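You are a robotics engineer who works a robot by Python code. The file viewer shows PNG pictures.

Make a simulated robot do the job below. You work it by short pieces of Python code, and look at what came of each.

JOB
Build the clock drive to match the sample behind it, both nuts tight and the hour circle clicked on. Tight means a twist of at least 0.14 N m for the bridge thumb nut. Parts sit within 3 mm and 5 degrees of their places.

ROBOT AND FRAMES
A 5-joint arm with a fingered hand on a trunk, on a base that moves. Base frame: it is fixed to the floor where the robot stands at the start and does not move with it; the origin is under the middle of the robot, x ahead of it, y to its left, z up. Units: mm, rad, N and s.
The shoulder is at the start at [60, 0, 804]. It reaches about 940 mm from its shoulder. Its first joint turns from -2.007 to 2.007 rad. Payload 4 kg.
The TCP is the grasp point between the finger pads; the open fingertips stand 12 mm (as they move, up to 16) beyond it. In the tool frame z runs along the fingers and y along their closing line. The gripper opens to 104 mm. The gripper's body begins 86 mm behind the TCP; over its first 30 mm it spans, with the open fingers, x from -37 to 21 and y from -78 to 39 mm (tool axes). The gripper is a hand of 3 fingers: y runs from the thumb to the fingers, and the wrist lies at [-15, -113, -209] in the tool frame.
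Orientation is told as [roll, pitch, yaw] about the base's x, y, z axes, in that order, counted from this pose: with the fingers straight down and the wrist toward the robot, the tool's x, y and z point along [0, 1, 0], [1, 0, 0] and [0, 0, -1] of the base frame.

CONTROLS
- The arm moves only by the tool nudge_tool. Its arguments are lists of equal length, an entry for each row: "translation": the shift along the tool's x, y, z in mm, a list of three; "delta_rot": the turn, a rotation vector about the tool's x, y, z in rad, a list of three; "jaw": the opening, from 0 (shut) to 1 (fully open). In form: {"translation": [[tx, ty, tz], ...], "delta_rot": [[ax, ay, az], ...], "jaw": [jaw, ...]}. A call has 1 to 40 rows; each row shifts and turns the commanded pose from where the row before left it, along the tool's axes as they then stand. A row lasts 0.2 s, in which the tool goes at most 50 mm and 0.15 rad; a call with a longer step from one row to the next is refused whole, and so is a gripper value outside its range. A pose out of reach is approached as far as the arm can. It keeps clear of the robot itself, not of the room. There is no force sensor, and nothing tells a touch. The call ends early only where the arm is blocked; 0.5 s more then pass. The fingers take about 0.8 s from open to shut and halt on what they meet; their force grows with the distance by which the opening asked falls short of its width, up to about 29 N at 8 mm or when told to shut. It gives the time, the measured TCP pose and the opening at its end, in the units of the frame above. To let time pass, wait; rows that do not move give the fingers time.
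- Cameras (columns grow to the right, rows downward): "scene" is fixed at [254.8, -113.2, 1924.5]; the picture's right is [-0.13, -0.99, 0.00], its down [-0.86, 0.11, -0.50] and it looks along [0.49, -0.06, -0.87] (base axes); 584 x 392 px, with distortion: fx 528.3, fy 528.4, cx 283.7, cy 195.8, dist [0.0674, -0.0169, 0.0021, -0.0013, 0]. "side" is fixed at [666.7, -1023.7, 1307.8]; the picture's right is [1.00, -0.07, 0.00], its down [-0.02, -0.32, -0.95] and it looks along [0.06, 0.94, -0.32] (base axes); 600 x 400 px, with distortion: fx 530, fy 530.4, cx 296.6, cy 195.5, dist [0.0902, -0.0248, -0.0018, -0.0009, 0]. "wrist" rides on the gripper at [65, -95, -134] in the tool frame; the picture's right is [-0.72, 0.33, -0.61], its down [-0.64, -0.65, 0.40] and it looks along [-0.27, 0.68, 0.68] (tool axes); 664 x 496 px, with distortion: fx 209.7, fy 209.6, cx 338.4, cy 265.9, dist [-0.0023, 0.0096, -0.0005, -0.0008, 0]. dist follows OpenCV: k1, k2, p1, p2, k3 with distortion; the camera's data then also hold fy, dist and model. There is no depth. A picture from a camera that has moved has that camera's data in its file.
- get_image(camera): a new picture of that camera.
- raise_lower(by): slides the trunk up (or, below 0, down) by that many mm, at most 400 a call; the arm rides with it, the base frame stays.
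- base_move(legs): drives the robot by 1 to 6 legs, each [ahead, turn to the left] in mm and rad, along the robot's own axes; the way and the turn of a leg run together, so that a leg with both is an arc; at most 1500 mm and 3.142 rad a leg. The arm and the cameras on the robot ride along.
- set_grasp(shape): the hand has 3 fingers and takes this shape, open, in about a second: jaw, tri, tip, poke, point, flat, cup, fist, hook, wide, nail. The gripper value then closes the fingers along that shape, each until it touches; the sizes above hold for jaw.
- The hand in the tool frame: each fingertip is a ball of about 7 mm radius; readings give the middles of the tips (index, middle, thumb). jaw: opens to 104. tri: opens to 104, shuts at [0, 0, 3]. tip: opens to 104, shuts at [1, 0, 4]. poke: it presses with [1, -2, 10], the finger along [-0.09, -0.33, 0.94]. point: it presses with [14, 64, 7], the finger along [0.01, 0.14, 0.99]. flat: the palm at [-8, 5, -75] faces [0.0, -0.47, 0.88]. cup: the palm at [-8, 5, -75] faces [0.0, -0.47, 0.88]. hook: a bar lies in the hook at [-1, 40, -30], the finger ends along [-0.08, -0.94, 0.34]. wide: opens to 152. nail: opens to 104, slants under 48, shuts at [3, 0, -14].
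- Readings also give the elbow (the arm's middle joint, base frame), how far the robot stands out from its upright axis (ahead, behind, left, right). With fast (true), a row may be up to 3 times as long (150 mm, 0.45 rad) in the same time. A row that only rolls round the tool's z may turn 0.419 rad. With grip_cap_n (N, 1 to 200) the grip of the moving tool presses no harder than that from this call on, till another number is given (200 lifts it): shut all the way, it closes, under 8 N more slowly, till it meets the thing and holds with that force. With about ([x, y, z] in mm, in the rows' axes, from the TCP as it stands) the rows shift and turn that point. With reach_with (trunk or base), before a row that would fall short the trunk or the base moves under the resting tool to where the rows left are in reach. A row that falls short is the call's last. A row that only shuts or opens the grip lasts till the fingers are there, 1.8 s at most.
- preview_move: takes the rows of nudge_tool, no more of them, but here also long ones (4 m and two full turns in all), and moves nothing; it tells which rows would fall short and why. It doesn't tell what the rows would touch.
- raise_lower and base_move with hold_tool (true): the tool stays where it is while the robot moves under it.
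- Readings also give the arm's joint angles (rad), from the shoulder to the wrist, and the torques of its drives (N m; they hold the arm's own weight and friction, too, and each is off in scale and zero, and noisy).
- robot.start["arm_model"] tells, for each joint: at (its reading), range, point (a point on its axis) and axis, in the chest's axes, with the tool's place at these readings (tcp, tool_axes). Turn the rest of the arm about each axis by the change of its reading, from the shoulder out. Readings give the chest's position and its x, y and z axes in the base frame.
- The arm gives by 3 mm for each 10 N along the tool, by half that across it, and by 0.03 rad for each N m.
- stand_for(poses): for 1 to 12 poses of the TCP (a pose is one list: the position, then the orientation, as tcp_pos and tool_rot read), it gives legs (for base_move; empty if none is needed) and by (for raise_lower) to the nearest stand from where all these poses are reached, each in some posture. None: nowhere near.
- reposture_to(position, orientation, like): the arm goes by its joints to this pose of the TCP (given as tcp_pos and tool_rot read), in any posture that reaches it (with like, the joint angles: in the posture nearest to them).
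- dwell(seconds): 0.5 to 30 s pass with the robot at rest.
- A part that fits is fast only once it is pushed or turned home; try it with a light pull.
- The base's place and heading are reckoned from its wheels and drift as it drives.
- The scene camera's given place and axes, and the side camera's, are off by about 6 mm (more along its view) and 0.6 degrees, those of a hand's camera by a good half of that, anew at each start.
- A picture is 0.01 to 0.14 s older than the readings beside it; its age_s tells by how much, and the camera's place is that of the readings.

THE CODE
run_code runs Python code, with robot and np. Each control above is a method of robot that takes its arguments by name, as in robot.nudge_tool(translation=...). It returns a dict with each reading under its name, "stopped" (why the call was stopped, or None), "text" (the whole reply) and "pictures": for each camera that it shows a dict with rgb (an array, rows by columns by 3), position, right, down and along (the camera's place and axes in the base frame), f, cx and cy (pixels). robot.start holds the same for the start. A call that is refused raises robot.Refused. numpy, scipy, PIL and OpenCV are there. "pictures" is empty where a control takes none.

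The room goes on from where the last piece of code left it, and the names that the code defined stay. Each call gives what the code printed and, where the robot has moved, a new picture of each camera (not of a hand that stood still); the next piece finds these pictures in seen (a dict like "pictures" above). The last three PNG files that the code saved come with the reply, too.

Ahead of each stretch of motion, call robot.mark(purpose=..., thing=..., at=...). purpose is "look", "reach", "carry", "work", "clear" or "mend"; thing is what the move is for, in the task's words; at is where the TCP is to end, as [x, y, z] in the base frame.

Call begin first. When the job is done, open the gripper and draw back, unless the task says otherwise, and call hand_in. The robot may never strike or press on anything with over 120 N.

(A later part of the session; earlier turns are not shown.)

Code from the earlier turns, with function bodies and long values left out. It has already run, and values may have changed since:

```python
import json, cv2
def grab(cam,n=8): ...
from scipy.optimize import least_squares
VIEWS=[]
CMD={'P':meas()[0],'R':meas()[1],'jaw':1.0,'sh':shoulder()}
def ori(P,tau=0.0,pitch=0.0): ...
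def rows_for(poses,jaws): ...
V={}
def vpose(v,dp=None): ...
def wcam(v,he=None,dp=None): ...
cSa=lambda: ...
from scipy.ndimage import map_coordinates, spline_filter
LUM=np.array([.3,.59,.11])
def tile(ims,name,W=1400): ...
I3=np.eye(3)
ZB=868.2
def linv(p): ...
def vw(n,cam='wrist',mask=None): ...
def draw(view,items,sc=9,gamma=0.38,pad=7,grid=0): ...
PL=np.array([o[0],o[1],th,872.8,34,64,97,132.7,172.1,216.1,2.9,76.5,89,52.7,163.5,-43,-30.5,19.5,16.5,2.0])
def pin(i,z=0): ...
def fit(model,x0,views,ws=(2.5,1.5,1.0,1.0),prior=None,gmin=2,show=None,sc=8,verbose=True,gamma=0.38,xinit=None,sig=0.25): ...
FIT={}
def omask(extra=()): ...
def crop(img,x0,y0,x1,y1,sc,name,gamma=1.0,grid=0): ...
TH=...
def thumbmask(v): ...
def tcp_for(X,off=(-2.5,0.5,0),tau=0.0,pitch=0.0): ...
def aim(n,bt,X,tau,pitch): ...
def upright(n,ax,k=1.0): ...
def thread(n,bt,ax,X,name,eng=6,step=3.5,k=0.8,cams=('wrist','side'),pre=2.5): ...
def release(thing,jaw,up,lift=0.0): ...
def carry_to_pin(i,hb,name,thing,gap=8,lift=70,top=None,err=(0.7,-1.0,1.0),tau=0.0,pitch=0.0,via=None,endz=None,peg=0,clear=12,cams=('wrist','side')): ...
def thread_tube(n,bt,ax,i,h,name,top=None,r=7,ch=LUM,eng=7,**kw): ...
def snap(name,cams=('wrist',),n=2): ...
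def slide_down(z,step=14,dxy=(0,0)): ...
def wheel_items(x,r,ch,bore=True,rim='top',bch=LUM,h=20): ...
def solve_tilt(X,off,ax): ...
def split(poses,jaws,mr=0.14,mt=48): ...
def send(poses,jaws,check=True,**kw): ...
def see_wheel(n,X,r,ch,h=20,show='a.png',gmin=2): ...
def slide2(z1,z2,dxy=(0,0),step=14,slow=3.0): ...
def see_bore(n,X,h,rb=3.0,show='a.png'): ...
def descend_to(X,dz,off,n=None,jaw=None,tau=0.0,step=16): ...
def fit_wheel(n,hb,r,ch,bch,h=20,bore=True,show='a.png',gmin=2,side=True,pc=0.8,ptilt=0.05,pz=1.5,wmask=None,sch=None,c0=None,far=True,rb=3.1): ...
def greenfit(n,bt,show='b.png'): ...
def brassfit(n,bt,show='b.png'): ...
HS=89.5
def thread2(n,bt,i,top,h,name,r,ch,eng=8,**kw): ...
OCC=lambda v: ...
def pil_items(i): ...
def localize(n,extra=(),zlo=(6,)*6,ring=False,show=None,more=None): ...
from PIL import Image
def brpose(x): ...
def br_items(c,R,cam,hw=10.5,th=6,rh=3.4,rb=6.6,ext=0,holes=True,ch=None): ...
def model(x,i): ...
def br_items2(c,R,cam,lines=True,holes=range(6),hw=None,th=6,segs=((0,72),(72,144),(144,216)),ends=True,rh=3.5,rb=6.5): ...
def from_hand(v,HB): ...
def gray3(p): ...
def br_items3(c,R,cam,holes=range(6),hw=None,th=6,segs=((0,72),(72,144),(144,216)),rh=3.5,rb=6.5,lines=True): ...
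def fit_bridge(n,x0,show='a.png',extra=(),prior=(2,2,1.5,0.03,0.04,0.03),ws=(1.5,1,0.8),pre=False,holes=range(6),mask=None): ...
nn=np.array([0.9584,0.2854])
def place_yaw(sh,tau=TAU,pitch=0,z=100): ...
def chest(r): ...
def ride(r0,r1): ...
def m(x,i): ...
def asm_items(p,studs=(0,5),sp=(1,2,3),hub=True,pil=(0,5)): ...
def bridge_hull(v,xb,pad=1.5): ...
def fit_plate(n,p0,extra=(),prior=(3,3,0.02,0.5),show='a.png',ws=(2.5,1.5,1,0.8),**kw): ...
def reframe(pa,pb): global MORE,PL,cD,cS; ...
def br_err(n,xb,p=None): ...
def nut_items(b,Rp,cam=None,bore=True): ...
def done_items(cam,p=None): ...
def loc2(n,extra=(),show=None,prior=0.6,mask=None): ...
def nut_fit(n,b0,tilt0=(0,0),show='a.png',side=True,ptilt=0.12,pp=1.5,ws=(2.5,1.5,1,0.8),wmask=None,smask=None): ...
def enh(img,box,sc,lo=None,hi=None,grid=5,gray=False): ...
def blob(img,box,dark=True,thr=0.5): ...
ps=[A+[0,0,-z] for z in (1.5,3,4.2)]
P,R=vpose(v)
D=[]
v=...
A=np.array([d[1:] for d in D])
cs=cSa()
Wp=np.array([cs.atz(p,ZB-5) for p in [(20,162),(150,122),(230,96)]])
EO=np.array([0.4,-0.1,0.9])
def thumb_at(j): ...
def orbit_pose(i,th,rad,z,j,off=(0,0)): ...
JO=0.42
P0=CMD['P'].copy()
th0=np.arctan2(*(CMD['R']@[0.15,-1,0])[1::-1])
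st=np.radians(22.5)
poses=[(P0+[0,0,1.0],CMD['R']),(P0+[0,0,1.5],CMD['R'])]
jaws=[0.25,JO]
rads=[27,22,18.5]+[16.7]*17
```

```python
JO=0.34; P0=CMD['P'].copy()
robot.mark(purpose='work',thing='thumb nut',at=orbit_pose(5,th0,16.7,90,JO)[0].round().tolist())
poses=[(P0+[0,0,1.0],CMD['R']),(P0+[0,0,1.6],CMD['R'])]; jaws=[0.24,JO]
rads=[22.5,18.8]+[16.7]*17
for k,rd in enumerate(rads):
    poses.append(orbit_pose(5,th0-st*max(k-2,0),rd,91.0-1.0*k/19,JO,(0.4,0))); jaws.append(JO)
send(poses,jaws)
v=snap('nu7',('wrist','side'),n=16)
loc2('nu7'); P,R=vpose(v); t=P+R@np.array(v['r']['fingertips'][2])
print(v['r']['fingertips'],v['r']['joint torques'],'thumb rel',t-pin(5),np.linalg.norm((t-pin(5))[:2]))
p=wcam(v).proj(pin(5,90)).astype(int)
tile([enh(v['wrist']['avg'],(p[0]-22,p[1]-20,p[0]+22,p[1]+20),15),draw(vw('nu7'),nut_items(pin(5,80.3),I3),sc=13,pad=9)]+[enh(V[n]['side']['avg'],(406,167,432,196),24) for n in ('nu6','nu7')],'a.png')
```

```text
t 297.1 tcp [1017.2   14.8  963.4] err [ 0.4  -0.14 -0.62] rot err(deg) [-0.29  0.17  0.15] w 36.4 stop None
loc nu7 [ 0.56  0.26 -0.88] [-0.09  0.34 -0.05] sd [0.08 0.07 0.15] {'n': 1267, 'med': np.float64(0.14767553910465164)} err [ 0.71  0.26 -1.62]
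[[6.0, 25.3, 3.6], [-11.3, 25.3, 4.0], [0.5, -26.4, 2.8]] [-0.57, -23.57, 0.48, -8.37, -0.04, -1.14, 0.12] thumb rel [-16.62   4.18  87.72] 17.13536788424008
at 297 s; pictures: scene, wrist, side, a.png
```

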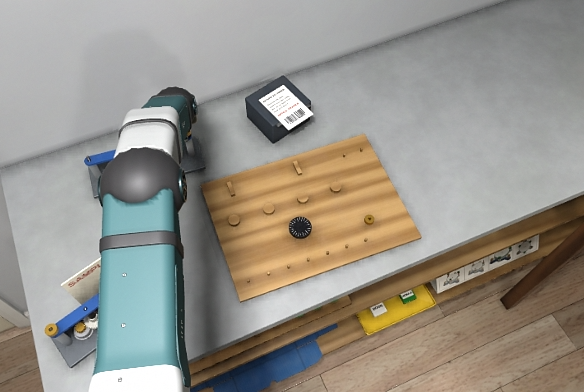

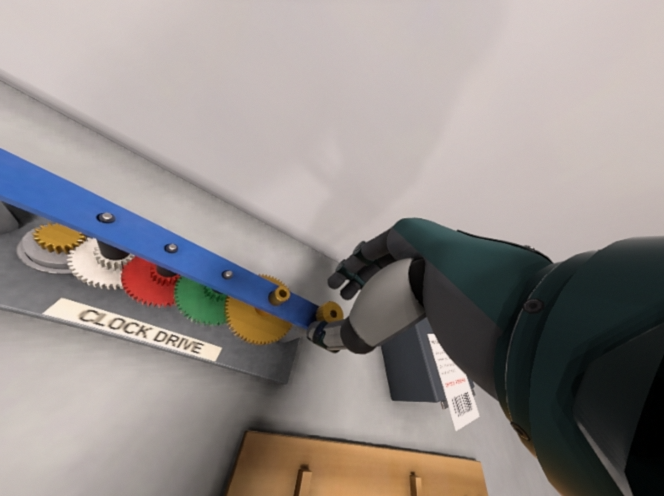

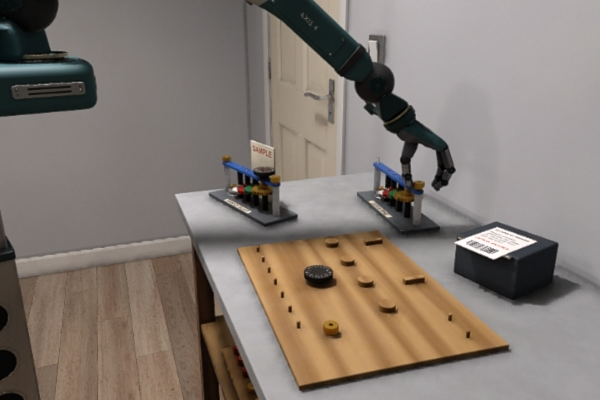

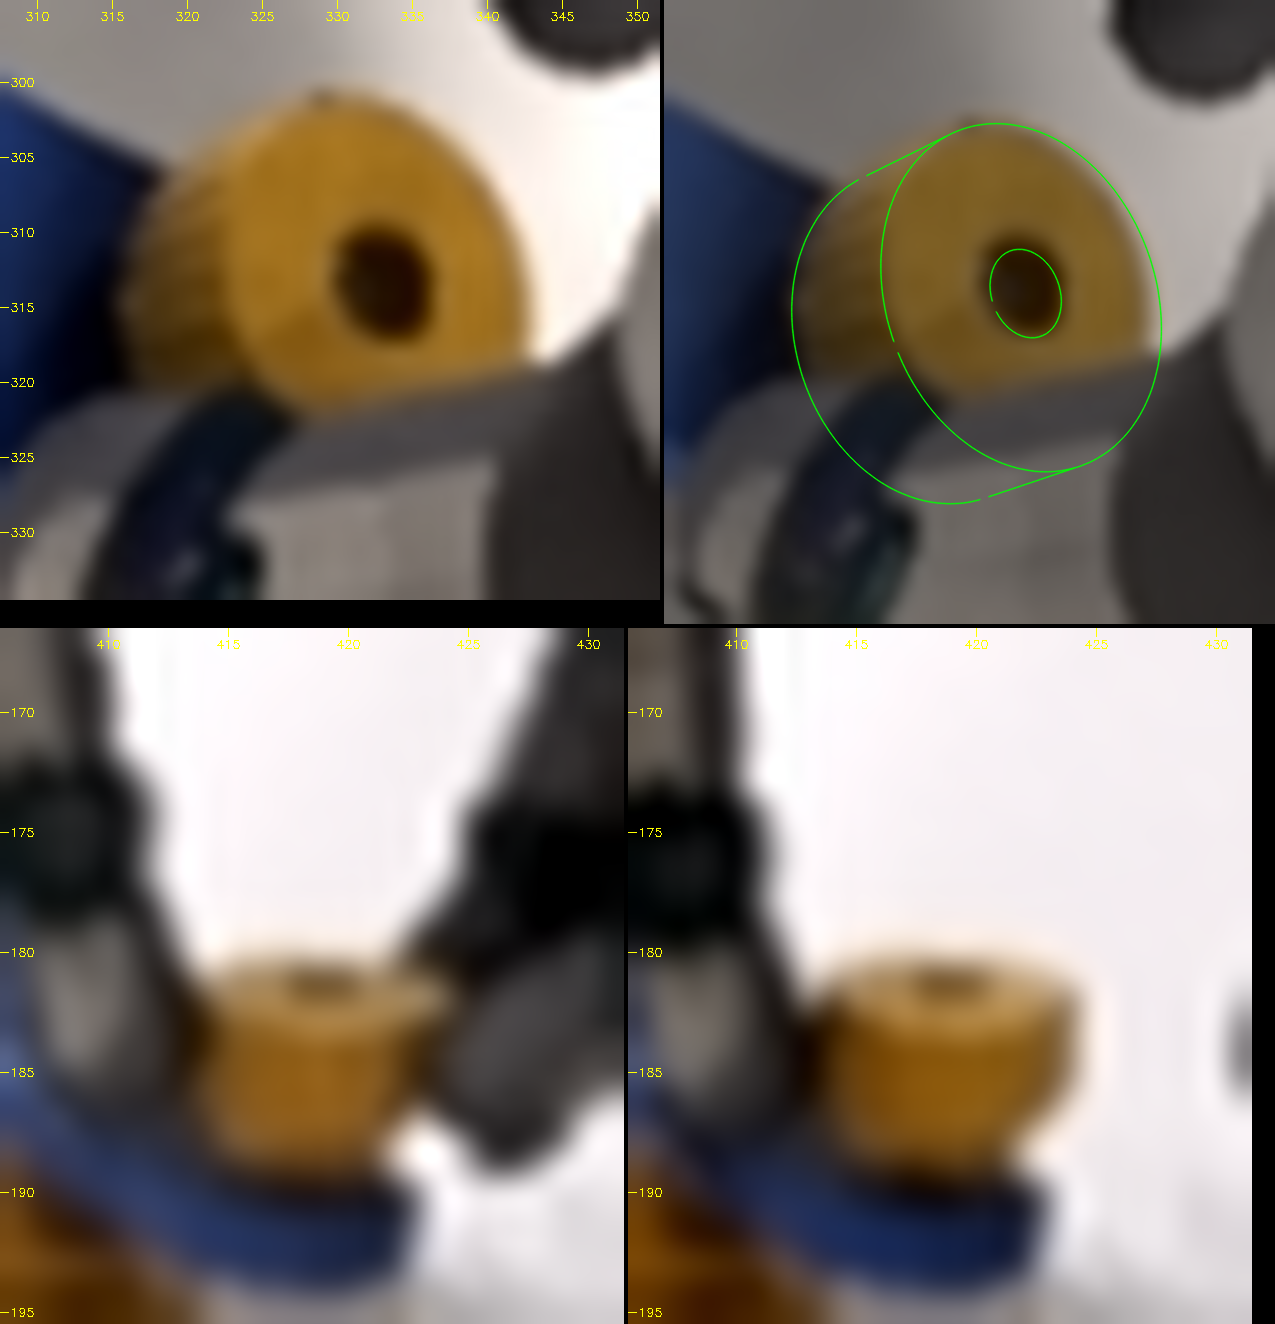

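```python
from scipy.ndimage import gaussian_filter1d
def knurl(n,i,zb,ang=np.radians(np.arange(60,200,1.0)),zs=(6,7,8,9,10,11,12),r=10.8,cen=None):
    v=V[n]; cam=wcam(v); g=linv(v['wrist'])@LUM; c=pin(i,zb) if cen is None else cen; out=[]
    for z in zs:
        p=cam.proj(c+np.c_[r*np.cos(ang),r*np.sin(ang),np.full(len(ang),z)]); out.append(map_coordinates(g,[p[:,1],p[:,0]],order=3))
    return np.degrees(ang),np.array(out)
def nutcen(n,i,zb,show=None):
    v=V[n]
    x,sd=fit(lambda x,k:[(x,I3,10.8,4,14,'top',None),(x,I3,3.1,4,14,'top',LUM)],pin(i,zb),[(wcam(v),gray3(v['wrist']),thumbmask(v))],ws=(2,1.2,0.8),prior=[0.5,0.5,2],gmin=1.0,show=show,sc=14,verbose=False)
    return x
def kplot(ns,i,zb,name='b.png'):
    rows=[]
    for n in ns:
        c=nutcen(n,i,zb); a,K=knurl(n,i,zb,cen=c); K=np.log(np.maximum(K,0.1)); K=K-gaussian_filter1d(K,7,axis=1); print(n,'centre',c-pin(i))
        rows+= [np.repeat(np.clip(128+K*1500,0,255),10,0),np.zeros((6,K.shape[1]))]
    im=cv2.resize(np.vstack(rows).astype(np.uint8),None,fx=8,fy=1,interpolation=cv2.INTER_LINEAR); im=np.repeat(im[...,None],3,2)
    for x in range(60,200,10): cv2.putText(im,str(x),((x-60)*8,12),0,0.4,(255,255,0),1)
    Image.fromarray(im).save(name)
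TH=TH  # keep thumb polygon
ang=th0
for k,(rd,d) in enumerate([(15.8,3),(15.8,4),(15.8,4)]):
    ang-=np.radians(d); send([orbit_pose(5,ang,rd,91.5,JO,(0.4,0))],[JO],check=False,quiet=True)
    v=snap(f'nu8{k}',('wrist','side'),n=12); loc2(f'nu8{k}'); P,R=vpose(v); t=P+R@np.array(v['r']['fingertips'][2])-pin(5)
    print(v['r']['fingertips'][2],v['r']['joint torques'],'thumb rel',t,np.linalg.norm(t[:2]),np.degrees(np.arctan2(t[1],t[0])))
kplot(['nu5','nu6','nu7','nu80','nu81','nu82'],5,80.5)
tile([enh(V[n]['wrist']['avg'],(311,295,351,330),13,hi=150) for n in ('nu7','nu80','nu81','nu82')],'a.png',W=1100)
```

```text
loc nu80 [ 0.65  0.14 -1.23] [-0.1   0.38 -0.04] sd [0.08 0.07 0.15] {'n': 1276, 'med': np.float64(0.16156874073880656)} err [ 0.21  0.64 -1.6 ]
[0.1, -27.2, 4.0] [0.08, -24.73, 0.21, -8.49, -0.05, -1.46, 0.07] thumb rel [-16.88   4.86  88.  ] 17.56542315230226 163.93396520066597
loc nu81 [ 0.93  0.49 -1.13] [-0.13  0.36  0.01] sd [0.08 0.08 0.15] {'n': 1252, 'med': np.float64(0.15744197404631194)} err [-0.05  0.61 -1.74]
[0.1, -27.2, 4.0] [-0.23, -25.11, 0.24, -9.32, -0.04, -1.59, 0.09] thumb rel [-16.85   5.93  87.89] 17.864347724519764 160.60081256960726
loc nu82 [-0.78  0.46  0.57] [ 0.02  0.02 -0.  ] sd [0.1  0.09 0.21] {'n': 557, 'med': np.float64(0.11429548689256594)} err [-3.16 -0.11 -1.01]
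[-1.5, -26.5, 3.5] [-0.63, -24.34, 0.24, -9.37, -0.03, -1.58, 0.11] thumb rel [-18.93   4.49  88.98] 19.45184062067149 166.64503499098643
nu5 centre [ 0.39  0.22 82.05]
nu6 centre [ 0.13  0.08 80.  ]
nu7 centre [ 0.21 -0.05 80.27]
nu80 centre [ 0.17  0.13 80.18]
nu81 centre [ 0.21  0.28 80.04]
nu82 centre [-0.9  -1.33 79.13]
at 299 s; pictures: scene, wrist, side, b.png, a.png
```

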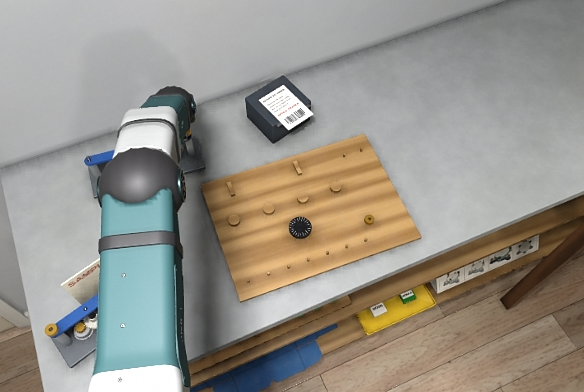

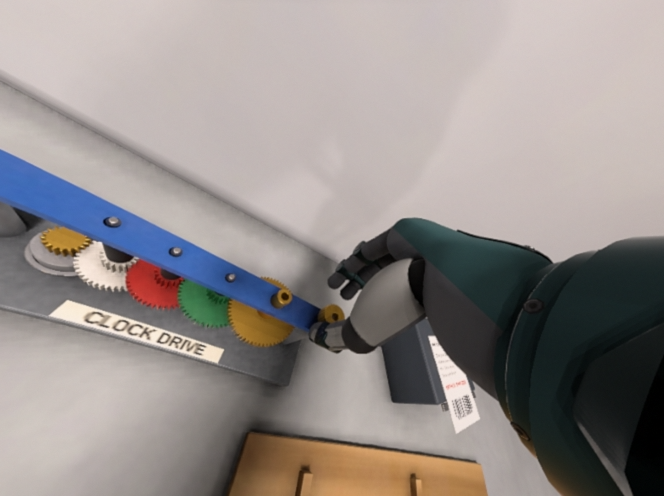

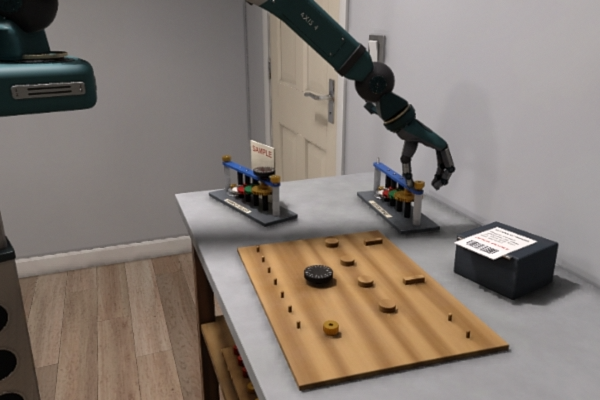

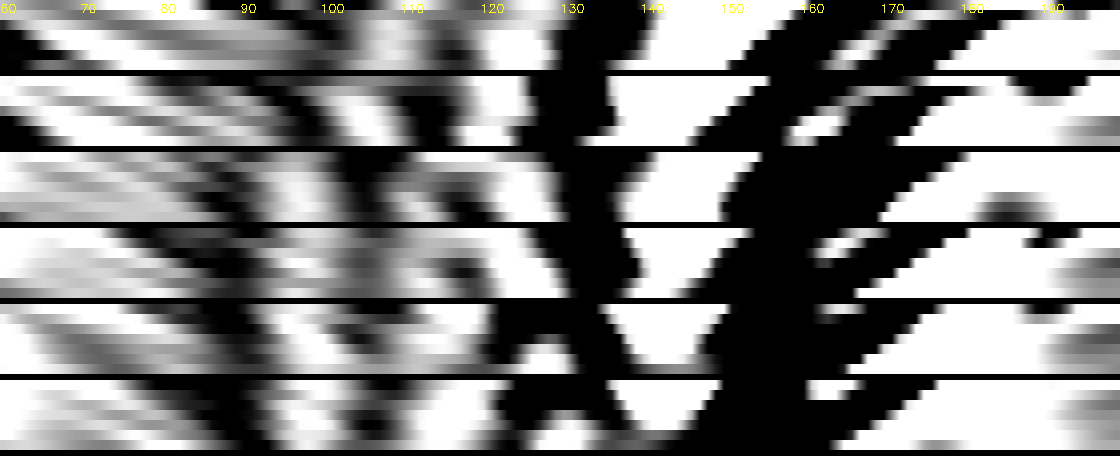

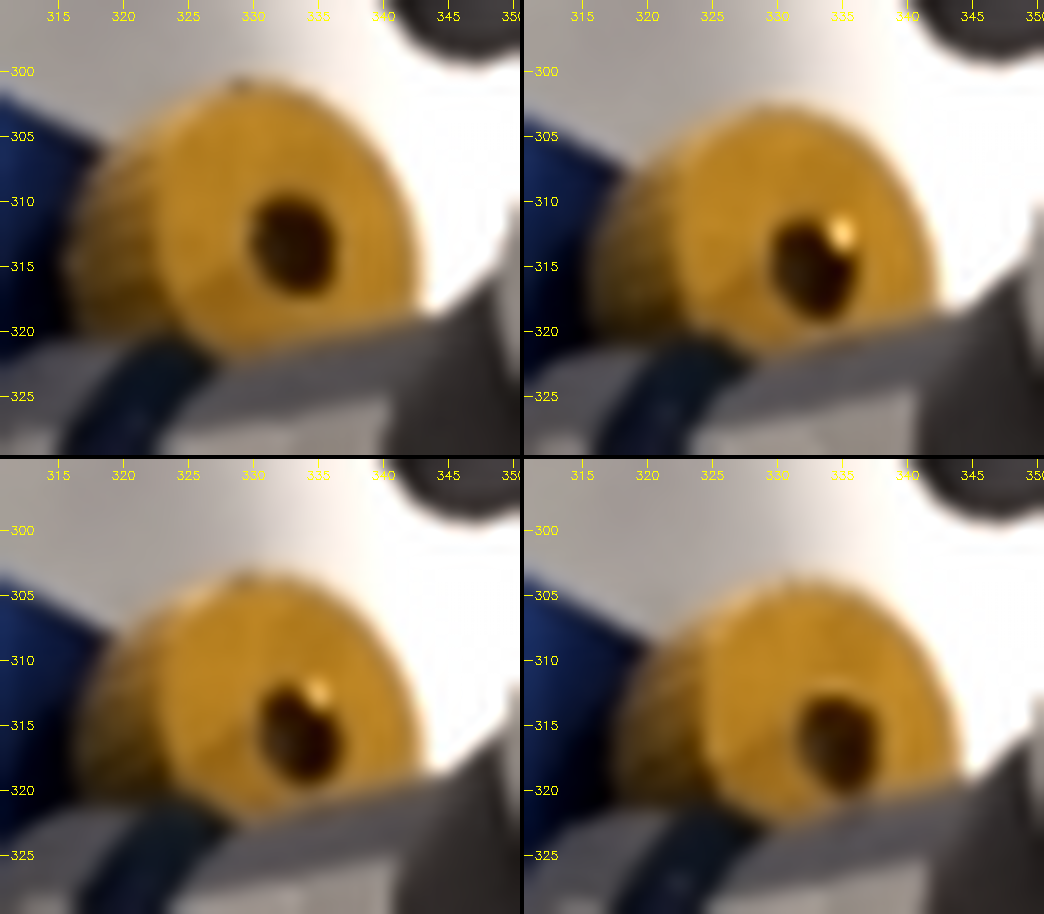

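```python
v=V['nu82']; v['wrist']=grab('wrist',30)
def loc2(n,extra=(),show=None,prior=0.8,mask=None,ws=(3.5,2,1.2,0.8)):
    v=V[n]; cam=wcam(v,None,np.zeros(6)); x0=np.r_[0.5,0,-0.6,np.radians([-0.08,0.33,-0.06])]
    x,sd=fit(lambda x,i:done_items(cam),x0,[((lambda x:wcam(v,None,x)),gray3(v['wrist']),mask or omask(extra))],ws=ws,prior=[prior]*3+[0.001]*3,verbose=False,gmin=1.5,show=show,sc=4)
    v['dp']=x; print('loc',n,x[:3],np.degrees(x[3:]),'sd',sd[:3],FIT,'err',vpose(v)[0]-v['cmd'][0])
loc2('nu82'); P,R=vpose(v); t=P+R@np.array(v['r']['fingertips'][2])-pin(5); print(t,np.linalg.norm(t[:2]),np.degrees(np.arctan2(t[1],t[0])))
def lineplot(curves,name,xs,H=110,sx=12,gain=900):
    im=np.full((H*len(curves),len(xs)*sx,3),255,np.uint8)
    for x in xs[::5]: cv2.line(im,(int((x-xs[0])*sx),0),(int((x-xs[0])*sx),im.shape[0]),(220,220,220),1); cv2.putText(im,str(int(round(x))),(int((x-xs[0])*sx),10),0,0.35,(0,0,0),1)
    for k,(lab,c) in enumerate(curves):
        cv2.polylines(im,[np.c_[(xs-xs[0])*sx,H*(k+.5)-np.clip(c*gain,-H/2,H/2)].astype(np.int32)],False,(200,0,0),1,cv2.LINE_AA); cv2.putText(im,lab,(2,H*k+30),0,0.5,(0,0,200),1)
    Image.fromarray(im).save(name)
def kph(n,i,zb,a0=80,a1=150):
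    c=nutcen(n,i,zb); a,K=knurl(n,i,zb,ang=np.radians(np.arange(a0-15,a1+15,1.0)),zs=(7,8,9,10,11),cen=c); k=np.log(np.maximum(K,0.1)).mean(0)
    k=k-gaussian_filter1d(k,5); a=a[15:-15]; k=k[15:-15]; w=np.hanning(len(a))
    sp={N:np.sum(k*w*np.exp(-1j*N*np.radians(a)))/w.sum() for N in (16,20,24,28,30,32,36)}
    print(n,c-pin(i),{N:(round(abs(z)*100,1),round(float(-np.angle(z)/N*57.3)%(360/N),1)) for N,z in sp.items()}); return a,k
cur=[]
for n in ['nu5','nu6','nu7','nu80','nu81','nu82']:
    a,k=kph(n,5,80.3 if n!='nu5' else 82); cur.append((n,k))
lineplot(cur,'b.png',a)
```

```text
loc nu82 [ 2.    0.88 -0.54] [-0.08  0.42 -0.06] sd [0.08 0.08 0.15] {'n': 1261, 'med': np.float64(0.1327525477907059)} err [-0.37  0.31 -2.12]
[-16.16   4.94  88.05] 16.900292837258085 163.00477404212117
nu5 [ 0.31  0.27 82.15] {16: (np.float64(2.2), 13.2), 20: (np.float64(3.4), 17.4), 24: (np.float64(2.4), 4.5), 28: (np.float64(0.8), 7.7), 30: (np.float64(0.4), 2.3), 32: (np.float64(0.2), 7.9), 36: (np.float64(0.1), 7.9)}
nu6 [ 0.29  0.39 79.97] {16: (np.float64(3.7), 11.3), 20: (np.float64(5.6), 16.3), 24: (np.float64(4.3), 4.0), 28: (np.float64(1.2), 8.4), 30: (np.float64(0.4), 6.6), 32: (np.float64(0.7), 4.1), 36: (np.float64(0.7), 7.8)}
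nu7 [ 0.21 -0.05 80.25] {16: (np.float64(2.0), 9.2), 20: (np.float64(1.4), 17.9), 24: (np.float64(3.0), 5.8), 28: (np.float64(2.4), 8.8), 30: (np.float64(1.6), 4.0), 32: (np.float64(1.0), 11.0), 36: (np.float64(0.1), 3.4)}
nu80 [ 0.18  0.12 80.17] {16: (np.float64(3.2), 10.2), 20: (np.float64(2.8), 17.2), 24: (np.float64(3.7), 6.0), 28: (np.float64(2.5), 9.7), 30: (np.float64(1.5), 4.9), 32: (np.float64(0.7), 0.4), 36: (np.float64(0.5), 2.4)}
nu81 [ 0.22  0.27 80.03] {16: (np.float64(2.3), 5.4), 20: (np.float64(1.2), 6.9), 24: (np.float64(2.9), 8.3), 28: (np.float64(2.4), 12.0), 30: (np.float64(1.9), 8.2), 32: (np.float64(2.0), 4.8), 36: (np.float64(1.8), 8.3)}
nu82 [ 0.28  0.01 80.28] {16: (np.float64(3.7), 3.8), 20: (np.float64(2.2), 7.3), 24: (np.float64(2.5), 8.1), 28: (np.float64(2.1), 11.4), 30: (np.float64(1.7), 7.6), 32: (np.float64(1.7), 4.3), 36: (np.float64(1.7), 8.2)}
at 299 s; pictures: b.png
```

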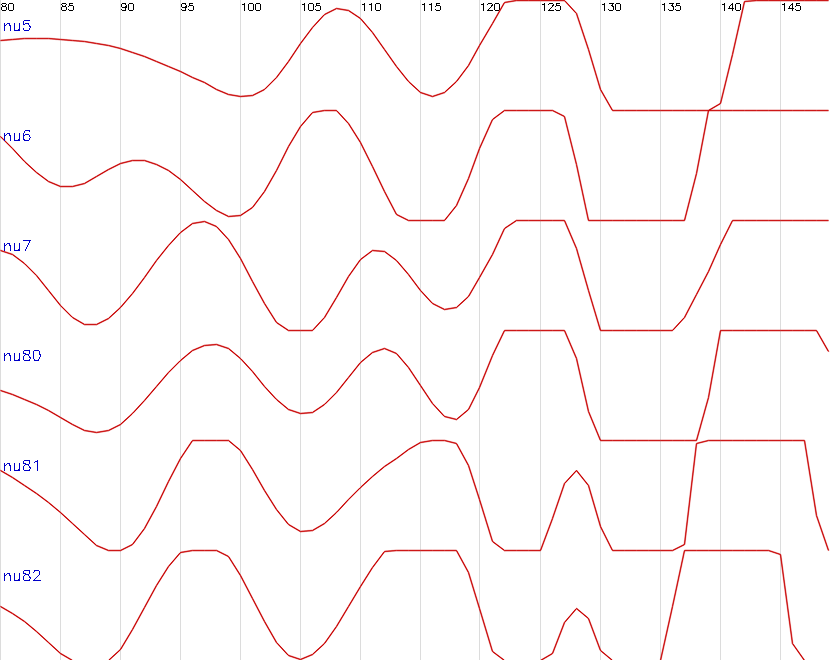

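```python
def kplot2(ns,i,zb):
    cur=[]
    for n in ns:
        c=nutcen(n,i,zb); a,K=knurl(n,i,zb,ang=np.radians(np.arange(55,150,1.0)),zs=(7,8,9,10,11),cen=c); k=np.log(np.maximum(K,0.1)).mean(0); k=k-gaussian_filter1d(k,5)
        cur.append((n+' z%.2f'%(c[2]-PL[3]),k[15:-15]))
    lineplot(cur,'b.png',a[15:-15],gain=600)
for k,(rd,d) in enumerate([(14.4,3.5),(14.4,3.5),(14.4,3.5)]):
    ang-=np.radians(d); send([orbit_pose(5,ang,rd,92.0,JO,(0.4,0))],[JO],check=False,quiet=True,grip_cap_n=20)
    v=snap(f'nu9{k}',('wrist','side'),n=16); loc2(f'nu9{k}'); P,R=vpose(v); t=P+R@np.array(v['r']['fingertips'][2])-pin(5)
    print(v['r']['fingertips'][2],v['r']['joint torques'],'thumb rel',t,np.linalg.norm(t[:2]),np.degrees(np.arctan2(t[1],t[0])))
kplot2(['nu7','nu82','nu90','nu91','nu92'],5,80.3)
tile([enh(V[n]['wrist']['avg'],(305,297,351,345),11,hi=150) for n in ('nu82','nu90','nu91','nu92')],'a.png',W=1100)
```

```text
loc nu90 [ 0.42  0.41 -0.79] [-0.11  0.45 -0.03] sd [0.08 0.08 0.15] {'n': 1266, 'med': np.float64(0.11787697221148799)} err [-0.7   1.61 -2.03]
[-0.9, -26.5, 2.7] [-0.61, -25.85, 0.26, -9.72, -0.06, -2.03, 0.14] thumb rel [-14.82   7.11  89.5 ] 16.44155024846747 154.37185476318197
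loc nu91 [ 0.88  0.03 -0.99] [-0.1   0.44 -0.03] sd [0.08 0.08 0.15] {'n': 1264, 'med': np.float64(0.12587098750005254)} err [-1.28  0.8  -2.29]
[0.7, -26.4, 3.1] [0.38, -25.96, 0.41, -10.3, -0.03, -2.32, 0.09] thumb rel [-14.86   8.71  88.83] 17.224083732594895 149.61614621520124
loc nu92 [ 0.82  0.16 -0.98] [-0.08  0.44 -0.03] sd [0.08 0.08 0.15] {'n': 1264, 'med': np.float64(0.13396976686527046)} err [-1.84  0.11 -2.31]
[0.7, -26.4, 3.1] [0.52, -26.12, 0.26, -10.3, -0.05, -2.27, 0.06] thumb rel [-14.98   8.81  88.81] 17.381551069508692 149.55071168120742
at 301 s; pictures: scene, wrist, side, b.png, a.png
```

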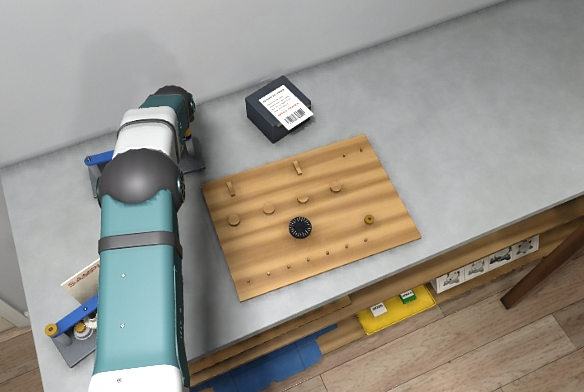

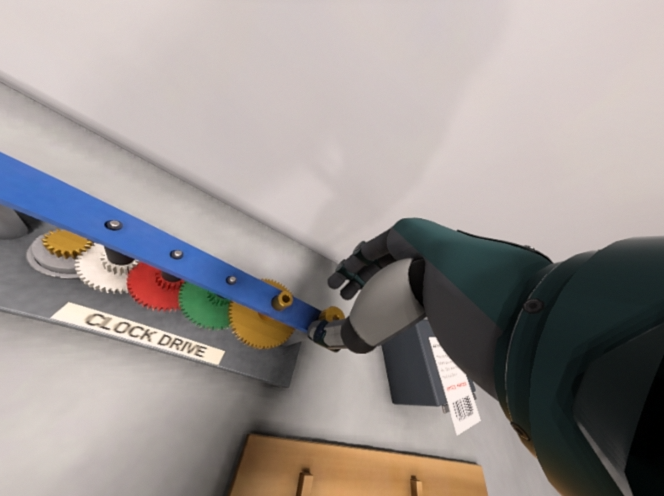

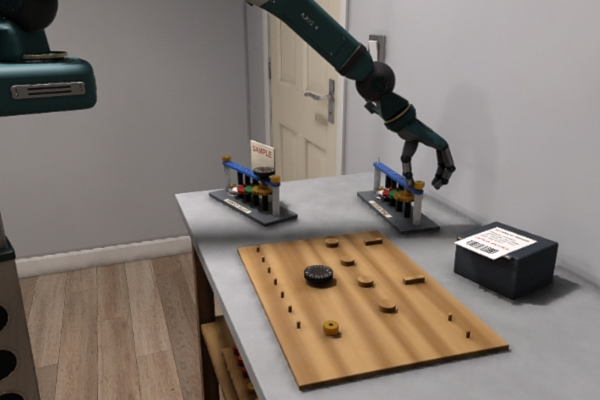

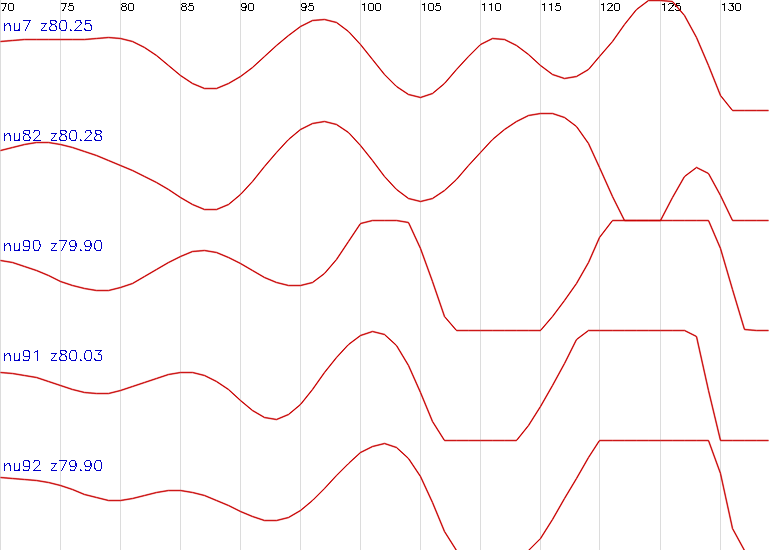

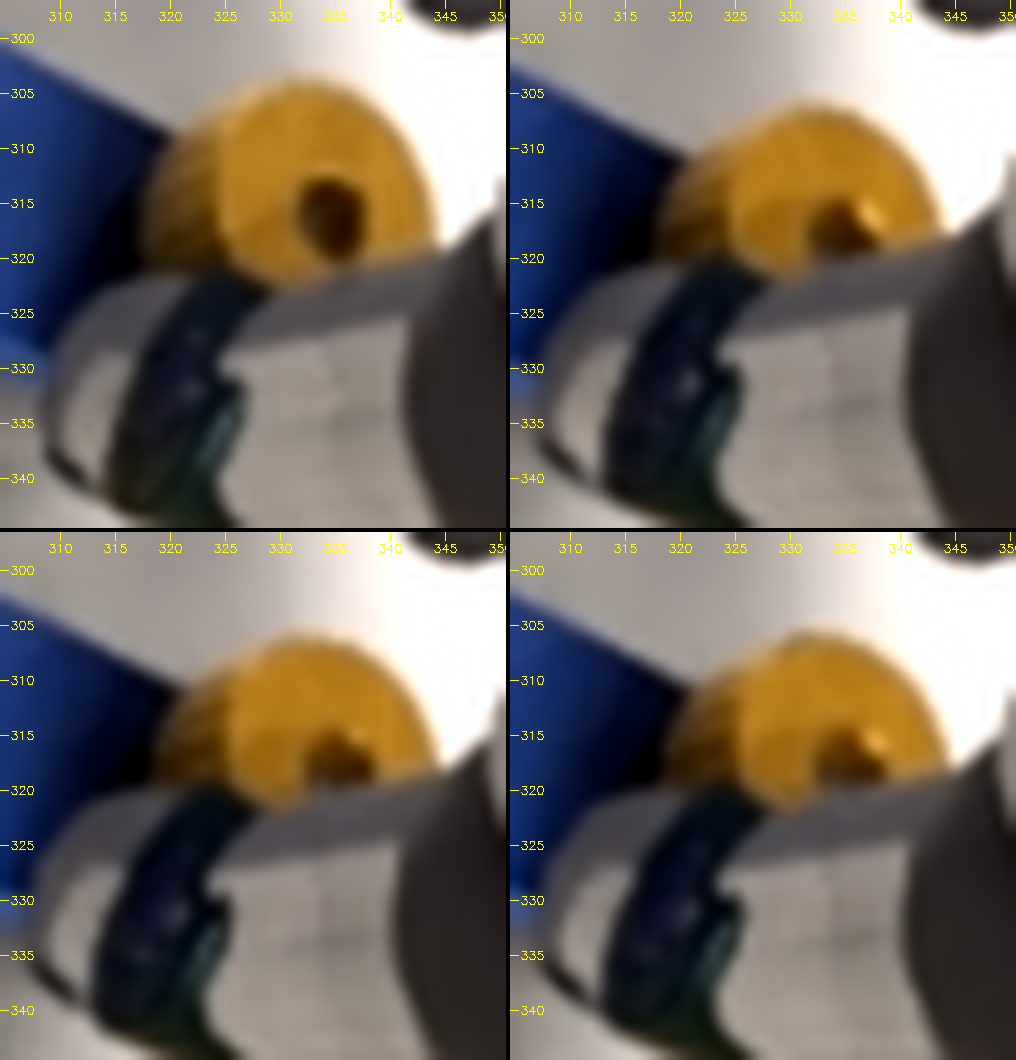

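```python
a1=np.radians(172)-2*np.pi
angs=np.linspace(ang,a1,16)[1:]
send([orbit_pose(5,a,14.6,91.3,JO,(0.4,0)) for a in angs],[JO]*len(angs)); ang=a1+2*np.pi
v=snap('nv0',('wrist','side'),n=16); loc2('nv0'); P,R=vpose(v); t=P+R@np.array(v['r']['fingertips'][2])-pin(5)
print(v['r']['fingertips'][2],v['r']['joint torques'],'thumb rel',t,np.linalg.norm(t[:2]),np.degrees(np.arctan2(t[1],t[0])))
print(nutcen('nv0',5,79.3,show='b.png')-pin(5))
tile([enh(V[n]['side']['avg'],(406,167,432,196),24) for n in ('nu7','nv0')]+[crop(V[n]['side']['avg'],350,150,445,240,7,None,0.7,10) for n in ('nu6','nv0')],'a.png')
```

```text
t 304.0 tcp [1018.4   13.9  964.2] err [-0.37 -0.03 -1.07] rot err(deg) [-0.11  0.   -0.04] w 36.1 stop None
loc nv0 [ 0.82  0.19 -0.55] [-0.08  0.46 -0.04] sd [0.08 0.07 0.15] {'n': 1264, 'med': np.float64(0.13297780522851987)} err [ 0.41  0.38 -1.88]
[0.3, -28.4, 3.2] [-1.13, -24.24, 0.33, -8.27, -0.04, -1.41, 0.13] thumb rel [-16.97   3.08  88.42] 17.2502354312524 169.70141119516254
[ 0.32  0.06 79.63]
at 304 s; pictures: scene, wrist, side, b.png, a.png
```

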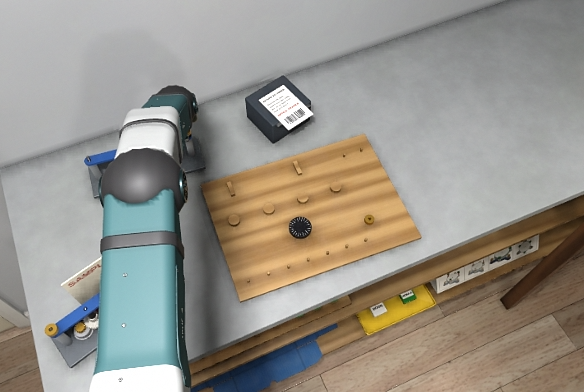

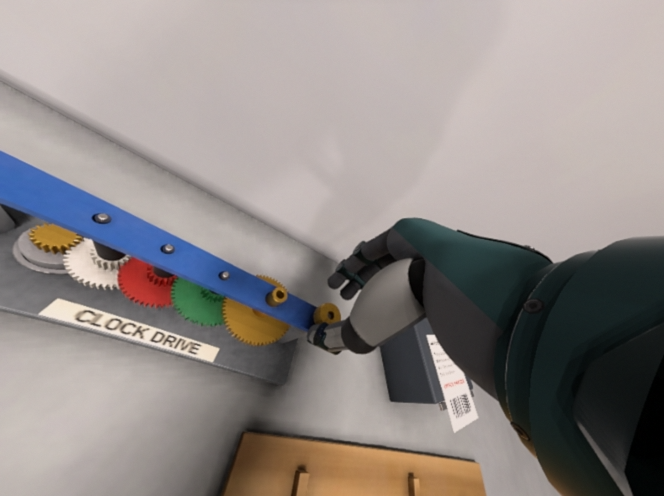

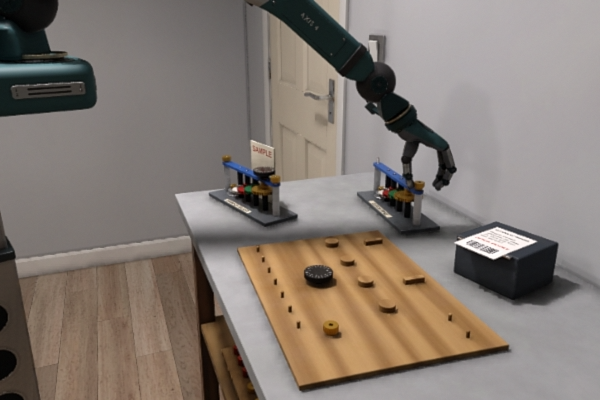

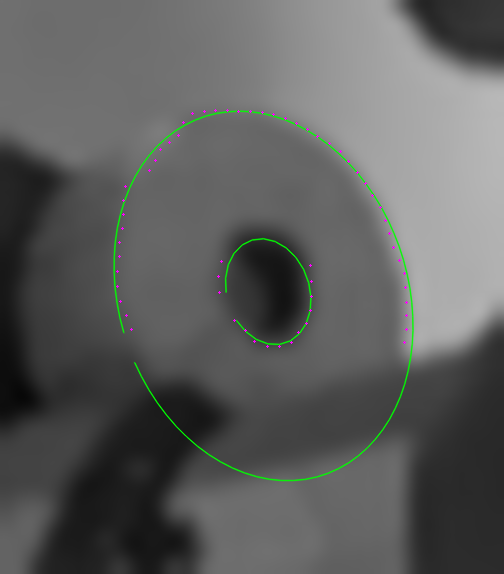

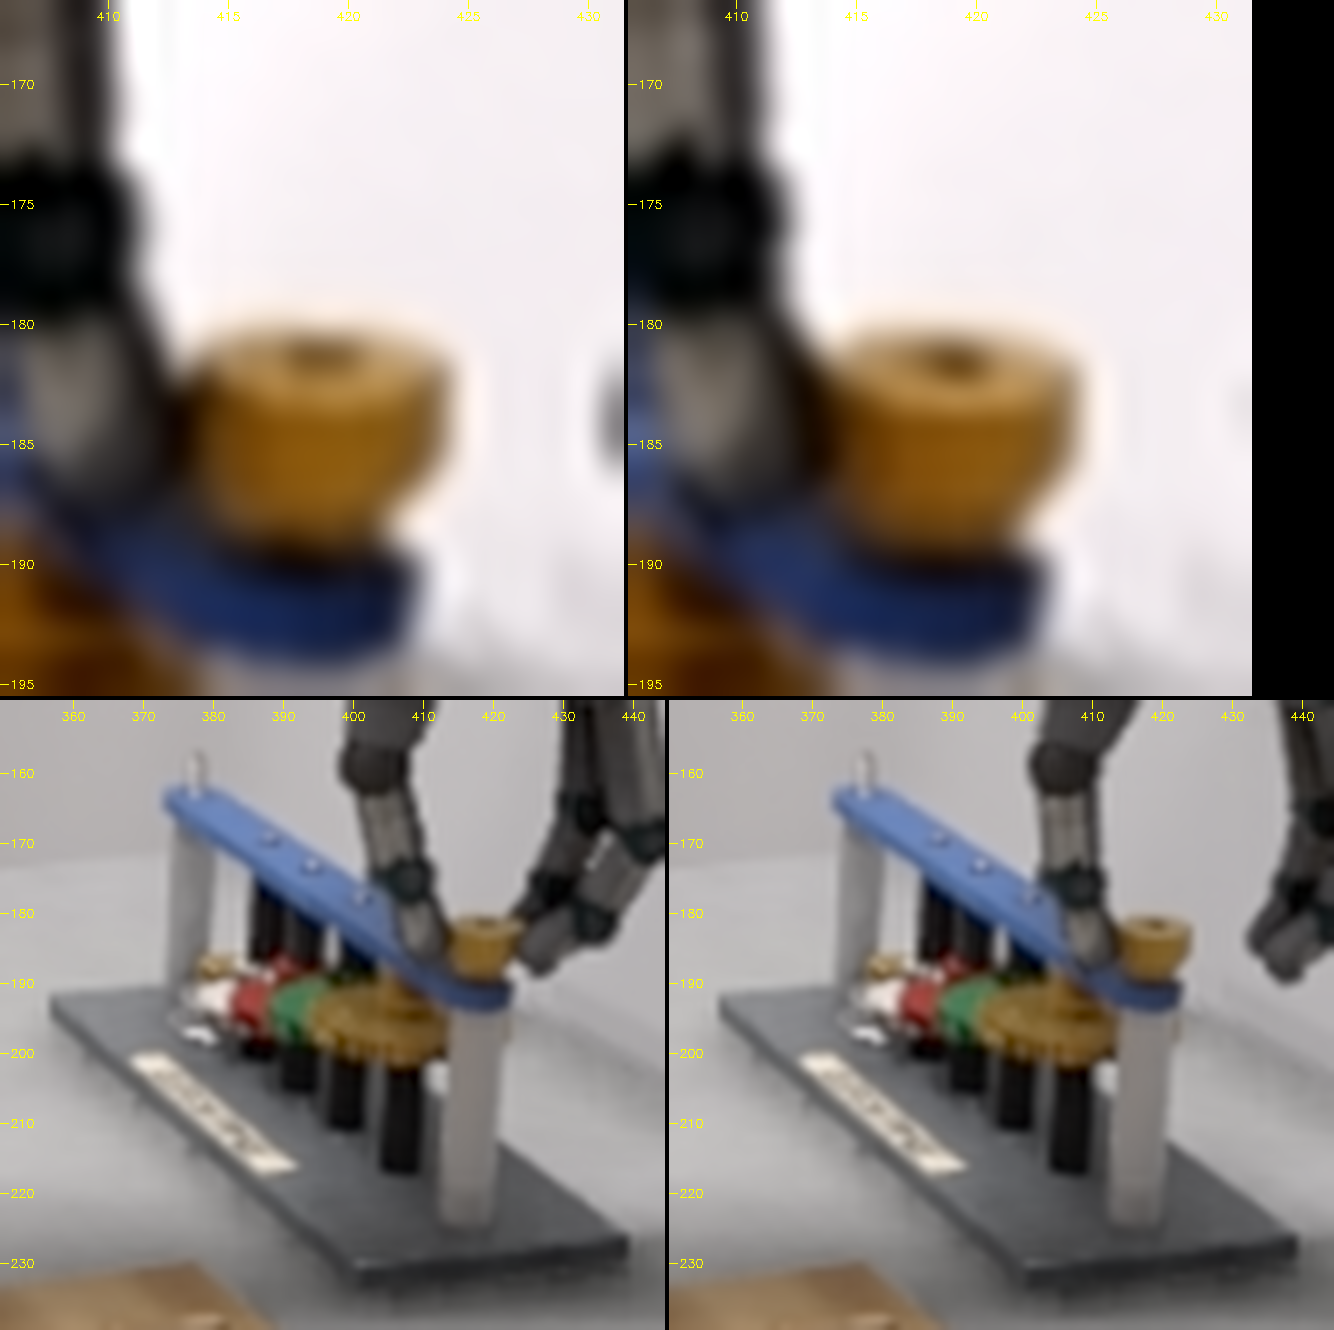

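```python
def side_dz(n0,n1,box):
    """vertical shift (px) of the nut's outline between two side pictures"""
    x0,y0,x1,y1=box; A=linv(V[n0]['side'])@LUM; B=linv(V[n1]['side'])@LUM; yy,xx=np.mgrid[y0:y1,x0:x1].astype(float)
    def res(p): return (map_coordinates(B,[yy+p[1],xx+p[0]],order=3)*p[2]+p[3]-A[y0:y1,x0:x1]).ravel()
    s=least_squares(res,[0,0.3,1,0],loss='soft_l1',f_scale=5); return s.x[:2].round(2)
def orbit(i,turns,rad,z,name,n=16):
    global ang
    angs=ang-np.linspace(0,2*np.pi*turns,int(round(n*turns))+1)[1:]
    send([orbit_pose(i,a,rad,z,JO,(0.4,0)) for a in angs],[JO]*len(angs)); ang=angs[-1]%(2*np.pi)
    v=snap(name,('wrist','side'),n=16); loc2(name); P,R=vpose(v); t=P+R@np.array(v['r']['fingertips'][2])-pin(i)
    print(v['r']['fingertips'][2],v['r']['joint torques'],'thumb rel',t,np.linalg.norm(t[:2]).round(1),np.degrees(np.arctan2(t[1],t[0])).round(1)); return v
print(side_dz('nu7','nv0',(416,177,428,188)))
v=orbit(5,2,12.8,91.0,'nv1')
print(nutcen('nv1',5,78.5,show='b.png')-pin(5),side_dz('nu7','nv1',(416,177,428,187)))
tile([enh(V[n]['side']['avg'],(406,167,432,196),18) for n in ('nu7','nv0','nv1')],'a.png',W=1500)
```

```text
[-0.01  0.15]
t 310.9 tcp [1018.9   13.8  964.5] err [-1.65  0.13 -0.47] rot err(deg) [-0.34 -0.11 -0.05] w 34.5 stop None
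loc nv1 [ 1.    0.63 -0.81] [-0.1   0.44  0.02] sd [0.08 0.07 0.15] {'n': 1269, 'med': np.float64(0.12778005146234192)} err [-0.82  0.54 -1.45]
[2.0, -27.9, 3.8] [-0.57, -24.57, 0.24, -8.43, -0.05, -1.44, 0.13] thumb rel [-15.86   4.64  87.87] 16.5 163.7
[ 0.22  0.1  78.85] [-0.03  0.58]
at 311 s; pictures: scene, wrist, side, b.png, a.png
```

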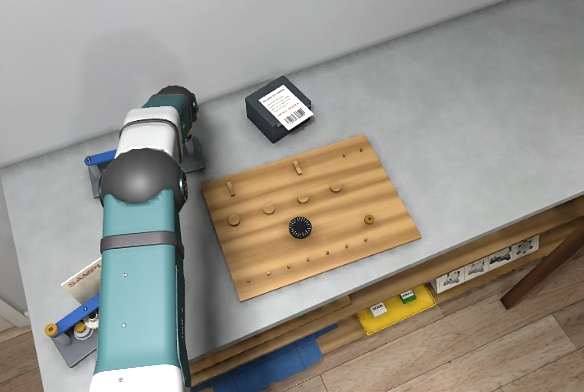

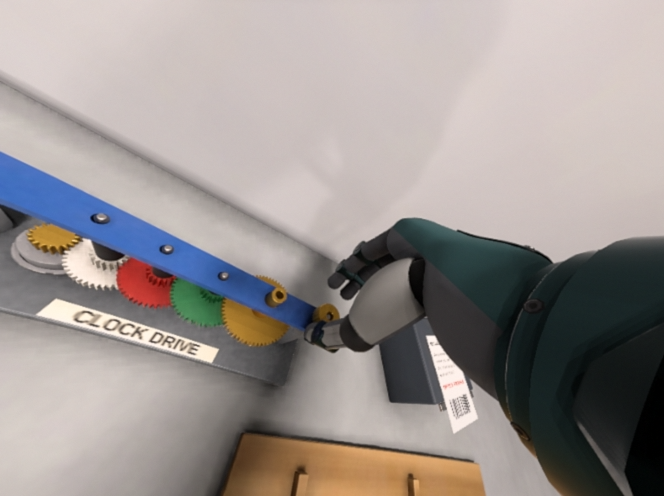

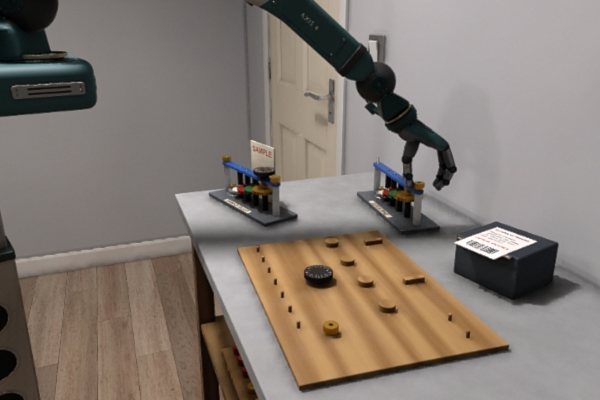

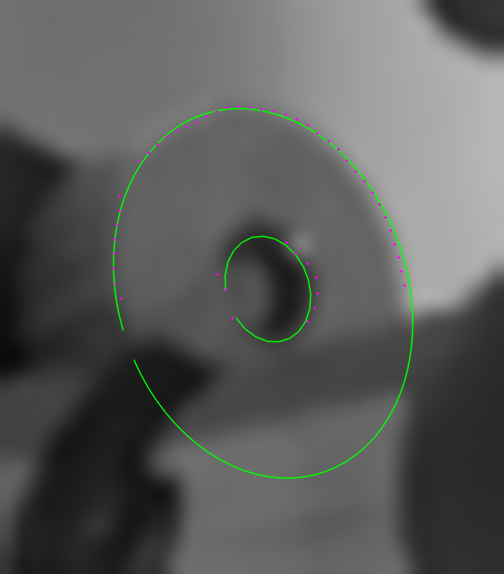

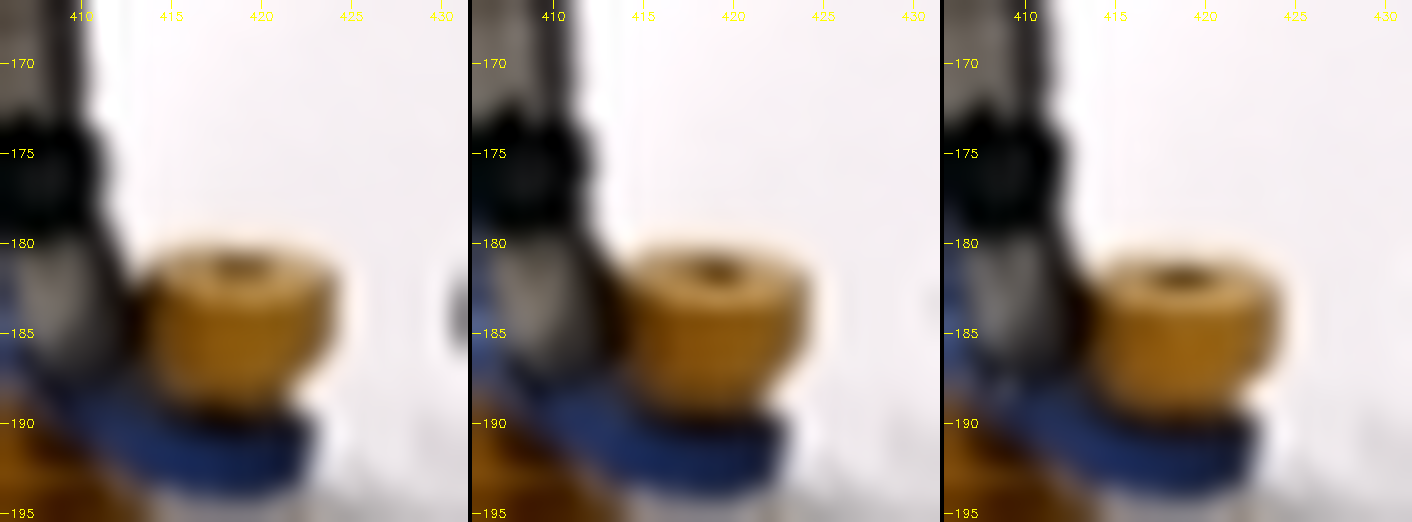

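```python
prev='nv1'
for k in range(4):
    v=orbit(5,0.25,11.3,91.0,f'nv2{k}')
    print('   ang',np.degrees(ang).round(),'thumb give',np.array(v['r']['fingertips'][2])-thumb_at(JO))
print(nutcen('nv23',5,78.2,show='b.png')-pin(5),side_dz('nu7','nv23',(416,177,428,187)))
tile([enh(V[n]['side']['avg'],(398,163,440,198),16) for n in ('nv20','nv21','nv22','nv23')],'a.png',W=1400)
```

```text
t 312.2 tcp [1034.3   25.6  964.3] err [-0.5   2.18 -0.67] rot err(deg) [-0.17  0.17  0.26] w 32.8 stop None
loc nv20 [-0.11  0.19  0.01] [-0.05  0.3  -0.05] sd [0.07 0.07 0.19] {'n': 1078, 'med': np.float64(0.15576856673553852)} err [ 0.12  1.08 -0.8 ]
[4.2, -16.6, 0.4] [4.26, -23.29, 0.19, -7.95, -0.04, -0.92, -0.25] thumb rel [10.69 16.67 91.91] 19.8 57.3
   ang 82.0 thumb give [ 4.4   8.88 -2.55]
t 313.6 tcp [1046.4    9.8  966.5] err [ 1.99 -0.43  1.53] rot err(deg) [-0.57 -0.    0.21] w 35.1 stop None
loc nv21 [ 0.89 -0.22 -1.6 ] [-0.09  0.52 -0.06] sd [0.06 0.07 0.16] {'n': 1152, 'med': np.float64(0.1337512532906574)} err [ 3.   -0.97  0.16]
[-12.4, -27.3, 2.2] [-2.84, -20.46, 0.33, -5.06, -0.04, 0.72, 0.15] thumb rel [ 11.86 -14.44  91.  ] 18.7 -50.6
   ang 352.0 thumb give [-12.2   -1.82  -0.75]
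t 314.9 tcp [1032.9   -1.1  966.9] err [ 1.26 -1.36  1.93] rot err(deg) [-0.4  -0.11 -0.3 ] w 36.5 stop None
loc nv22 [-0.7   0.96 -0.76] [ 0.    0.35 -0.33] sd [0.15 0.11 0.38] {'n': 429, 'med': np.float64(0.24073097964892337)} err [ 0.09 -1.    0.76]
[-2.0, -30.5, 2.4] [-8.91, -22.37, 0.25, -6.35, -0.05, -0.34, 0.61] thumb rel [ -6.59 -13.58  91.41] 15.1 -115.9
   ang 262.0 thumb give [-1.8  -5.02 -0.55]
t 317.6 tcp [1022.4   14.7  964.8] err [ 0.37  1.24 -0.17] rot err(deg) [-0.11  0.11  0.05] w 38.7 stop None
loc nv23 [-1.88 -0.16 -1.7 ] [ 0.06  0.51 -0.44] sd [0.08 0.06 0.16] {'n': 1269, 'med': np.float64(0.1503140983543178)} err [-1.63  0.37 -1.49]
[3.7, -31.7, 3.7] [-0.6, -23.07, 0.3, -7.18, -0.04, -0.81, 0.0] thumb rel [-18.89   6.43  88.09] 20.0 161.2
   ang 172.0 thumb give [ 3.9  -6.22  0.75]
[ 0.15  0.01 78.02] [0.98 0.83]
at 318 s; pictures: scene, wrist, side, b.png, a.png
```

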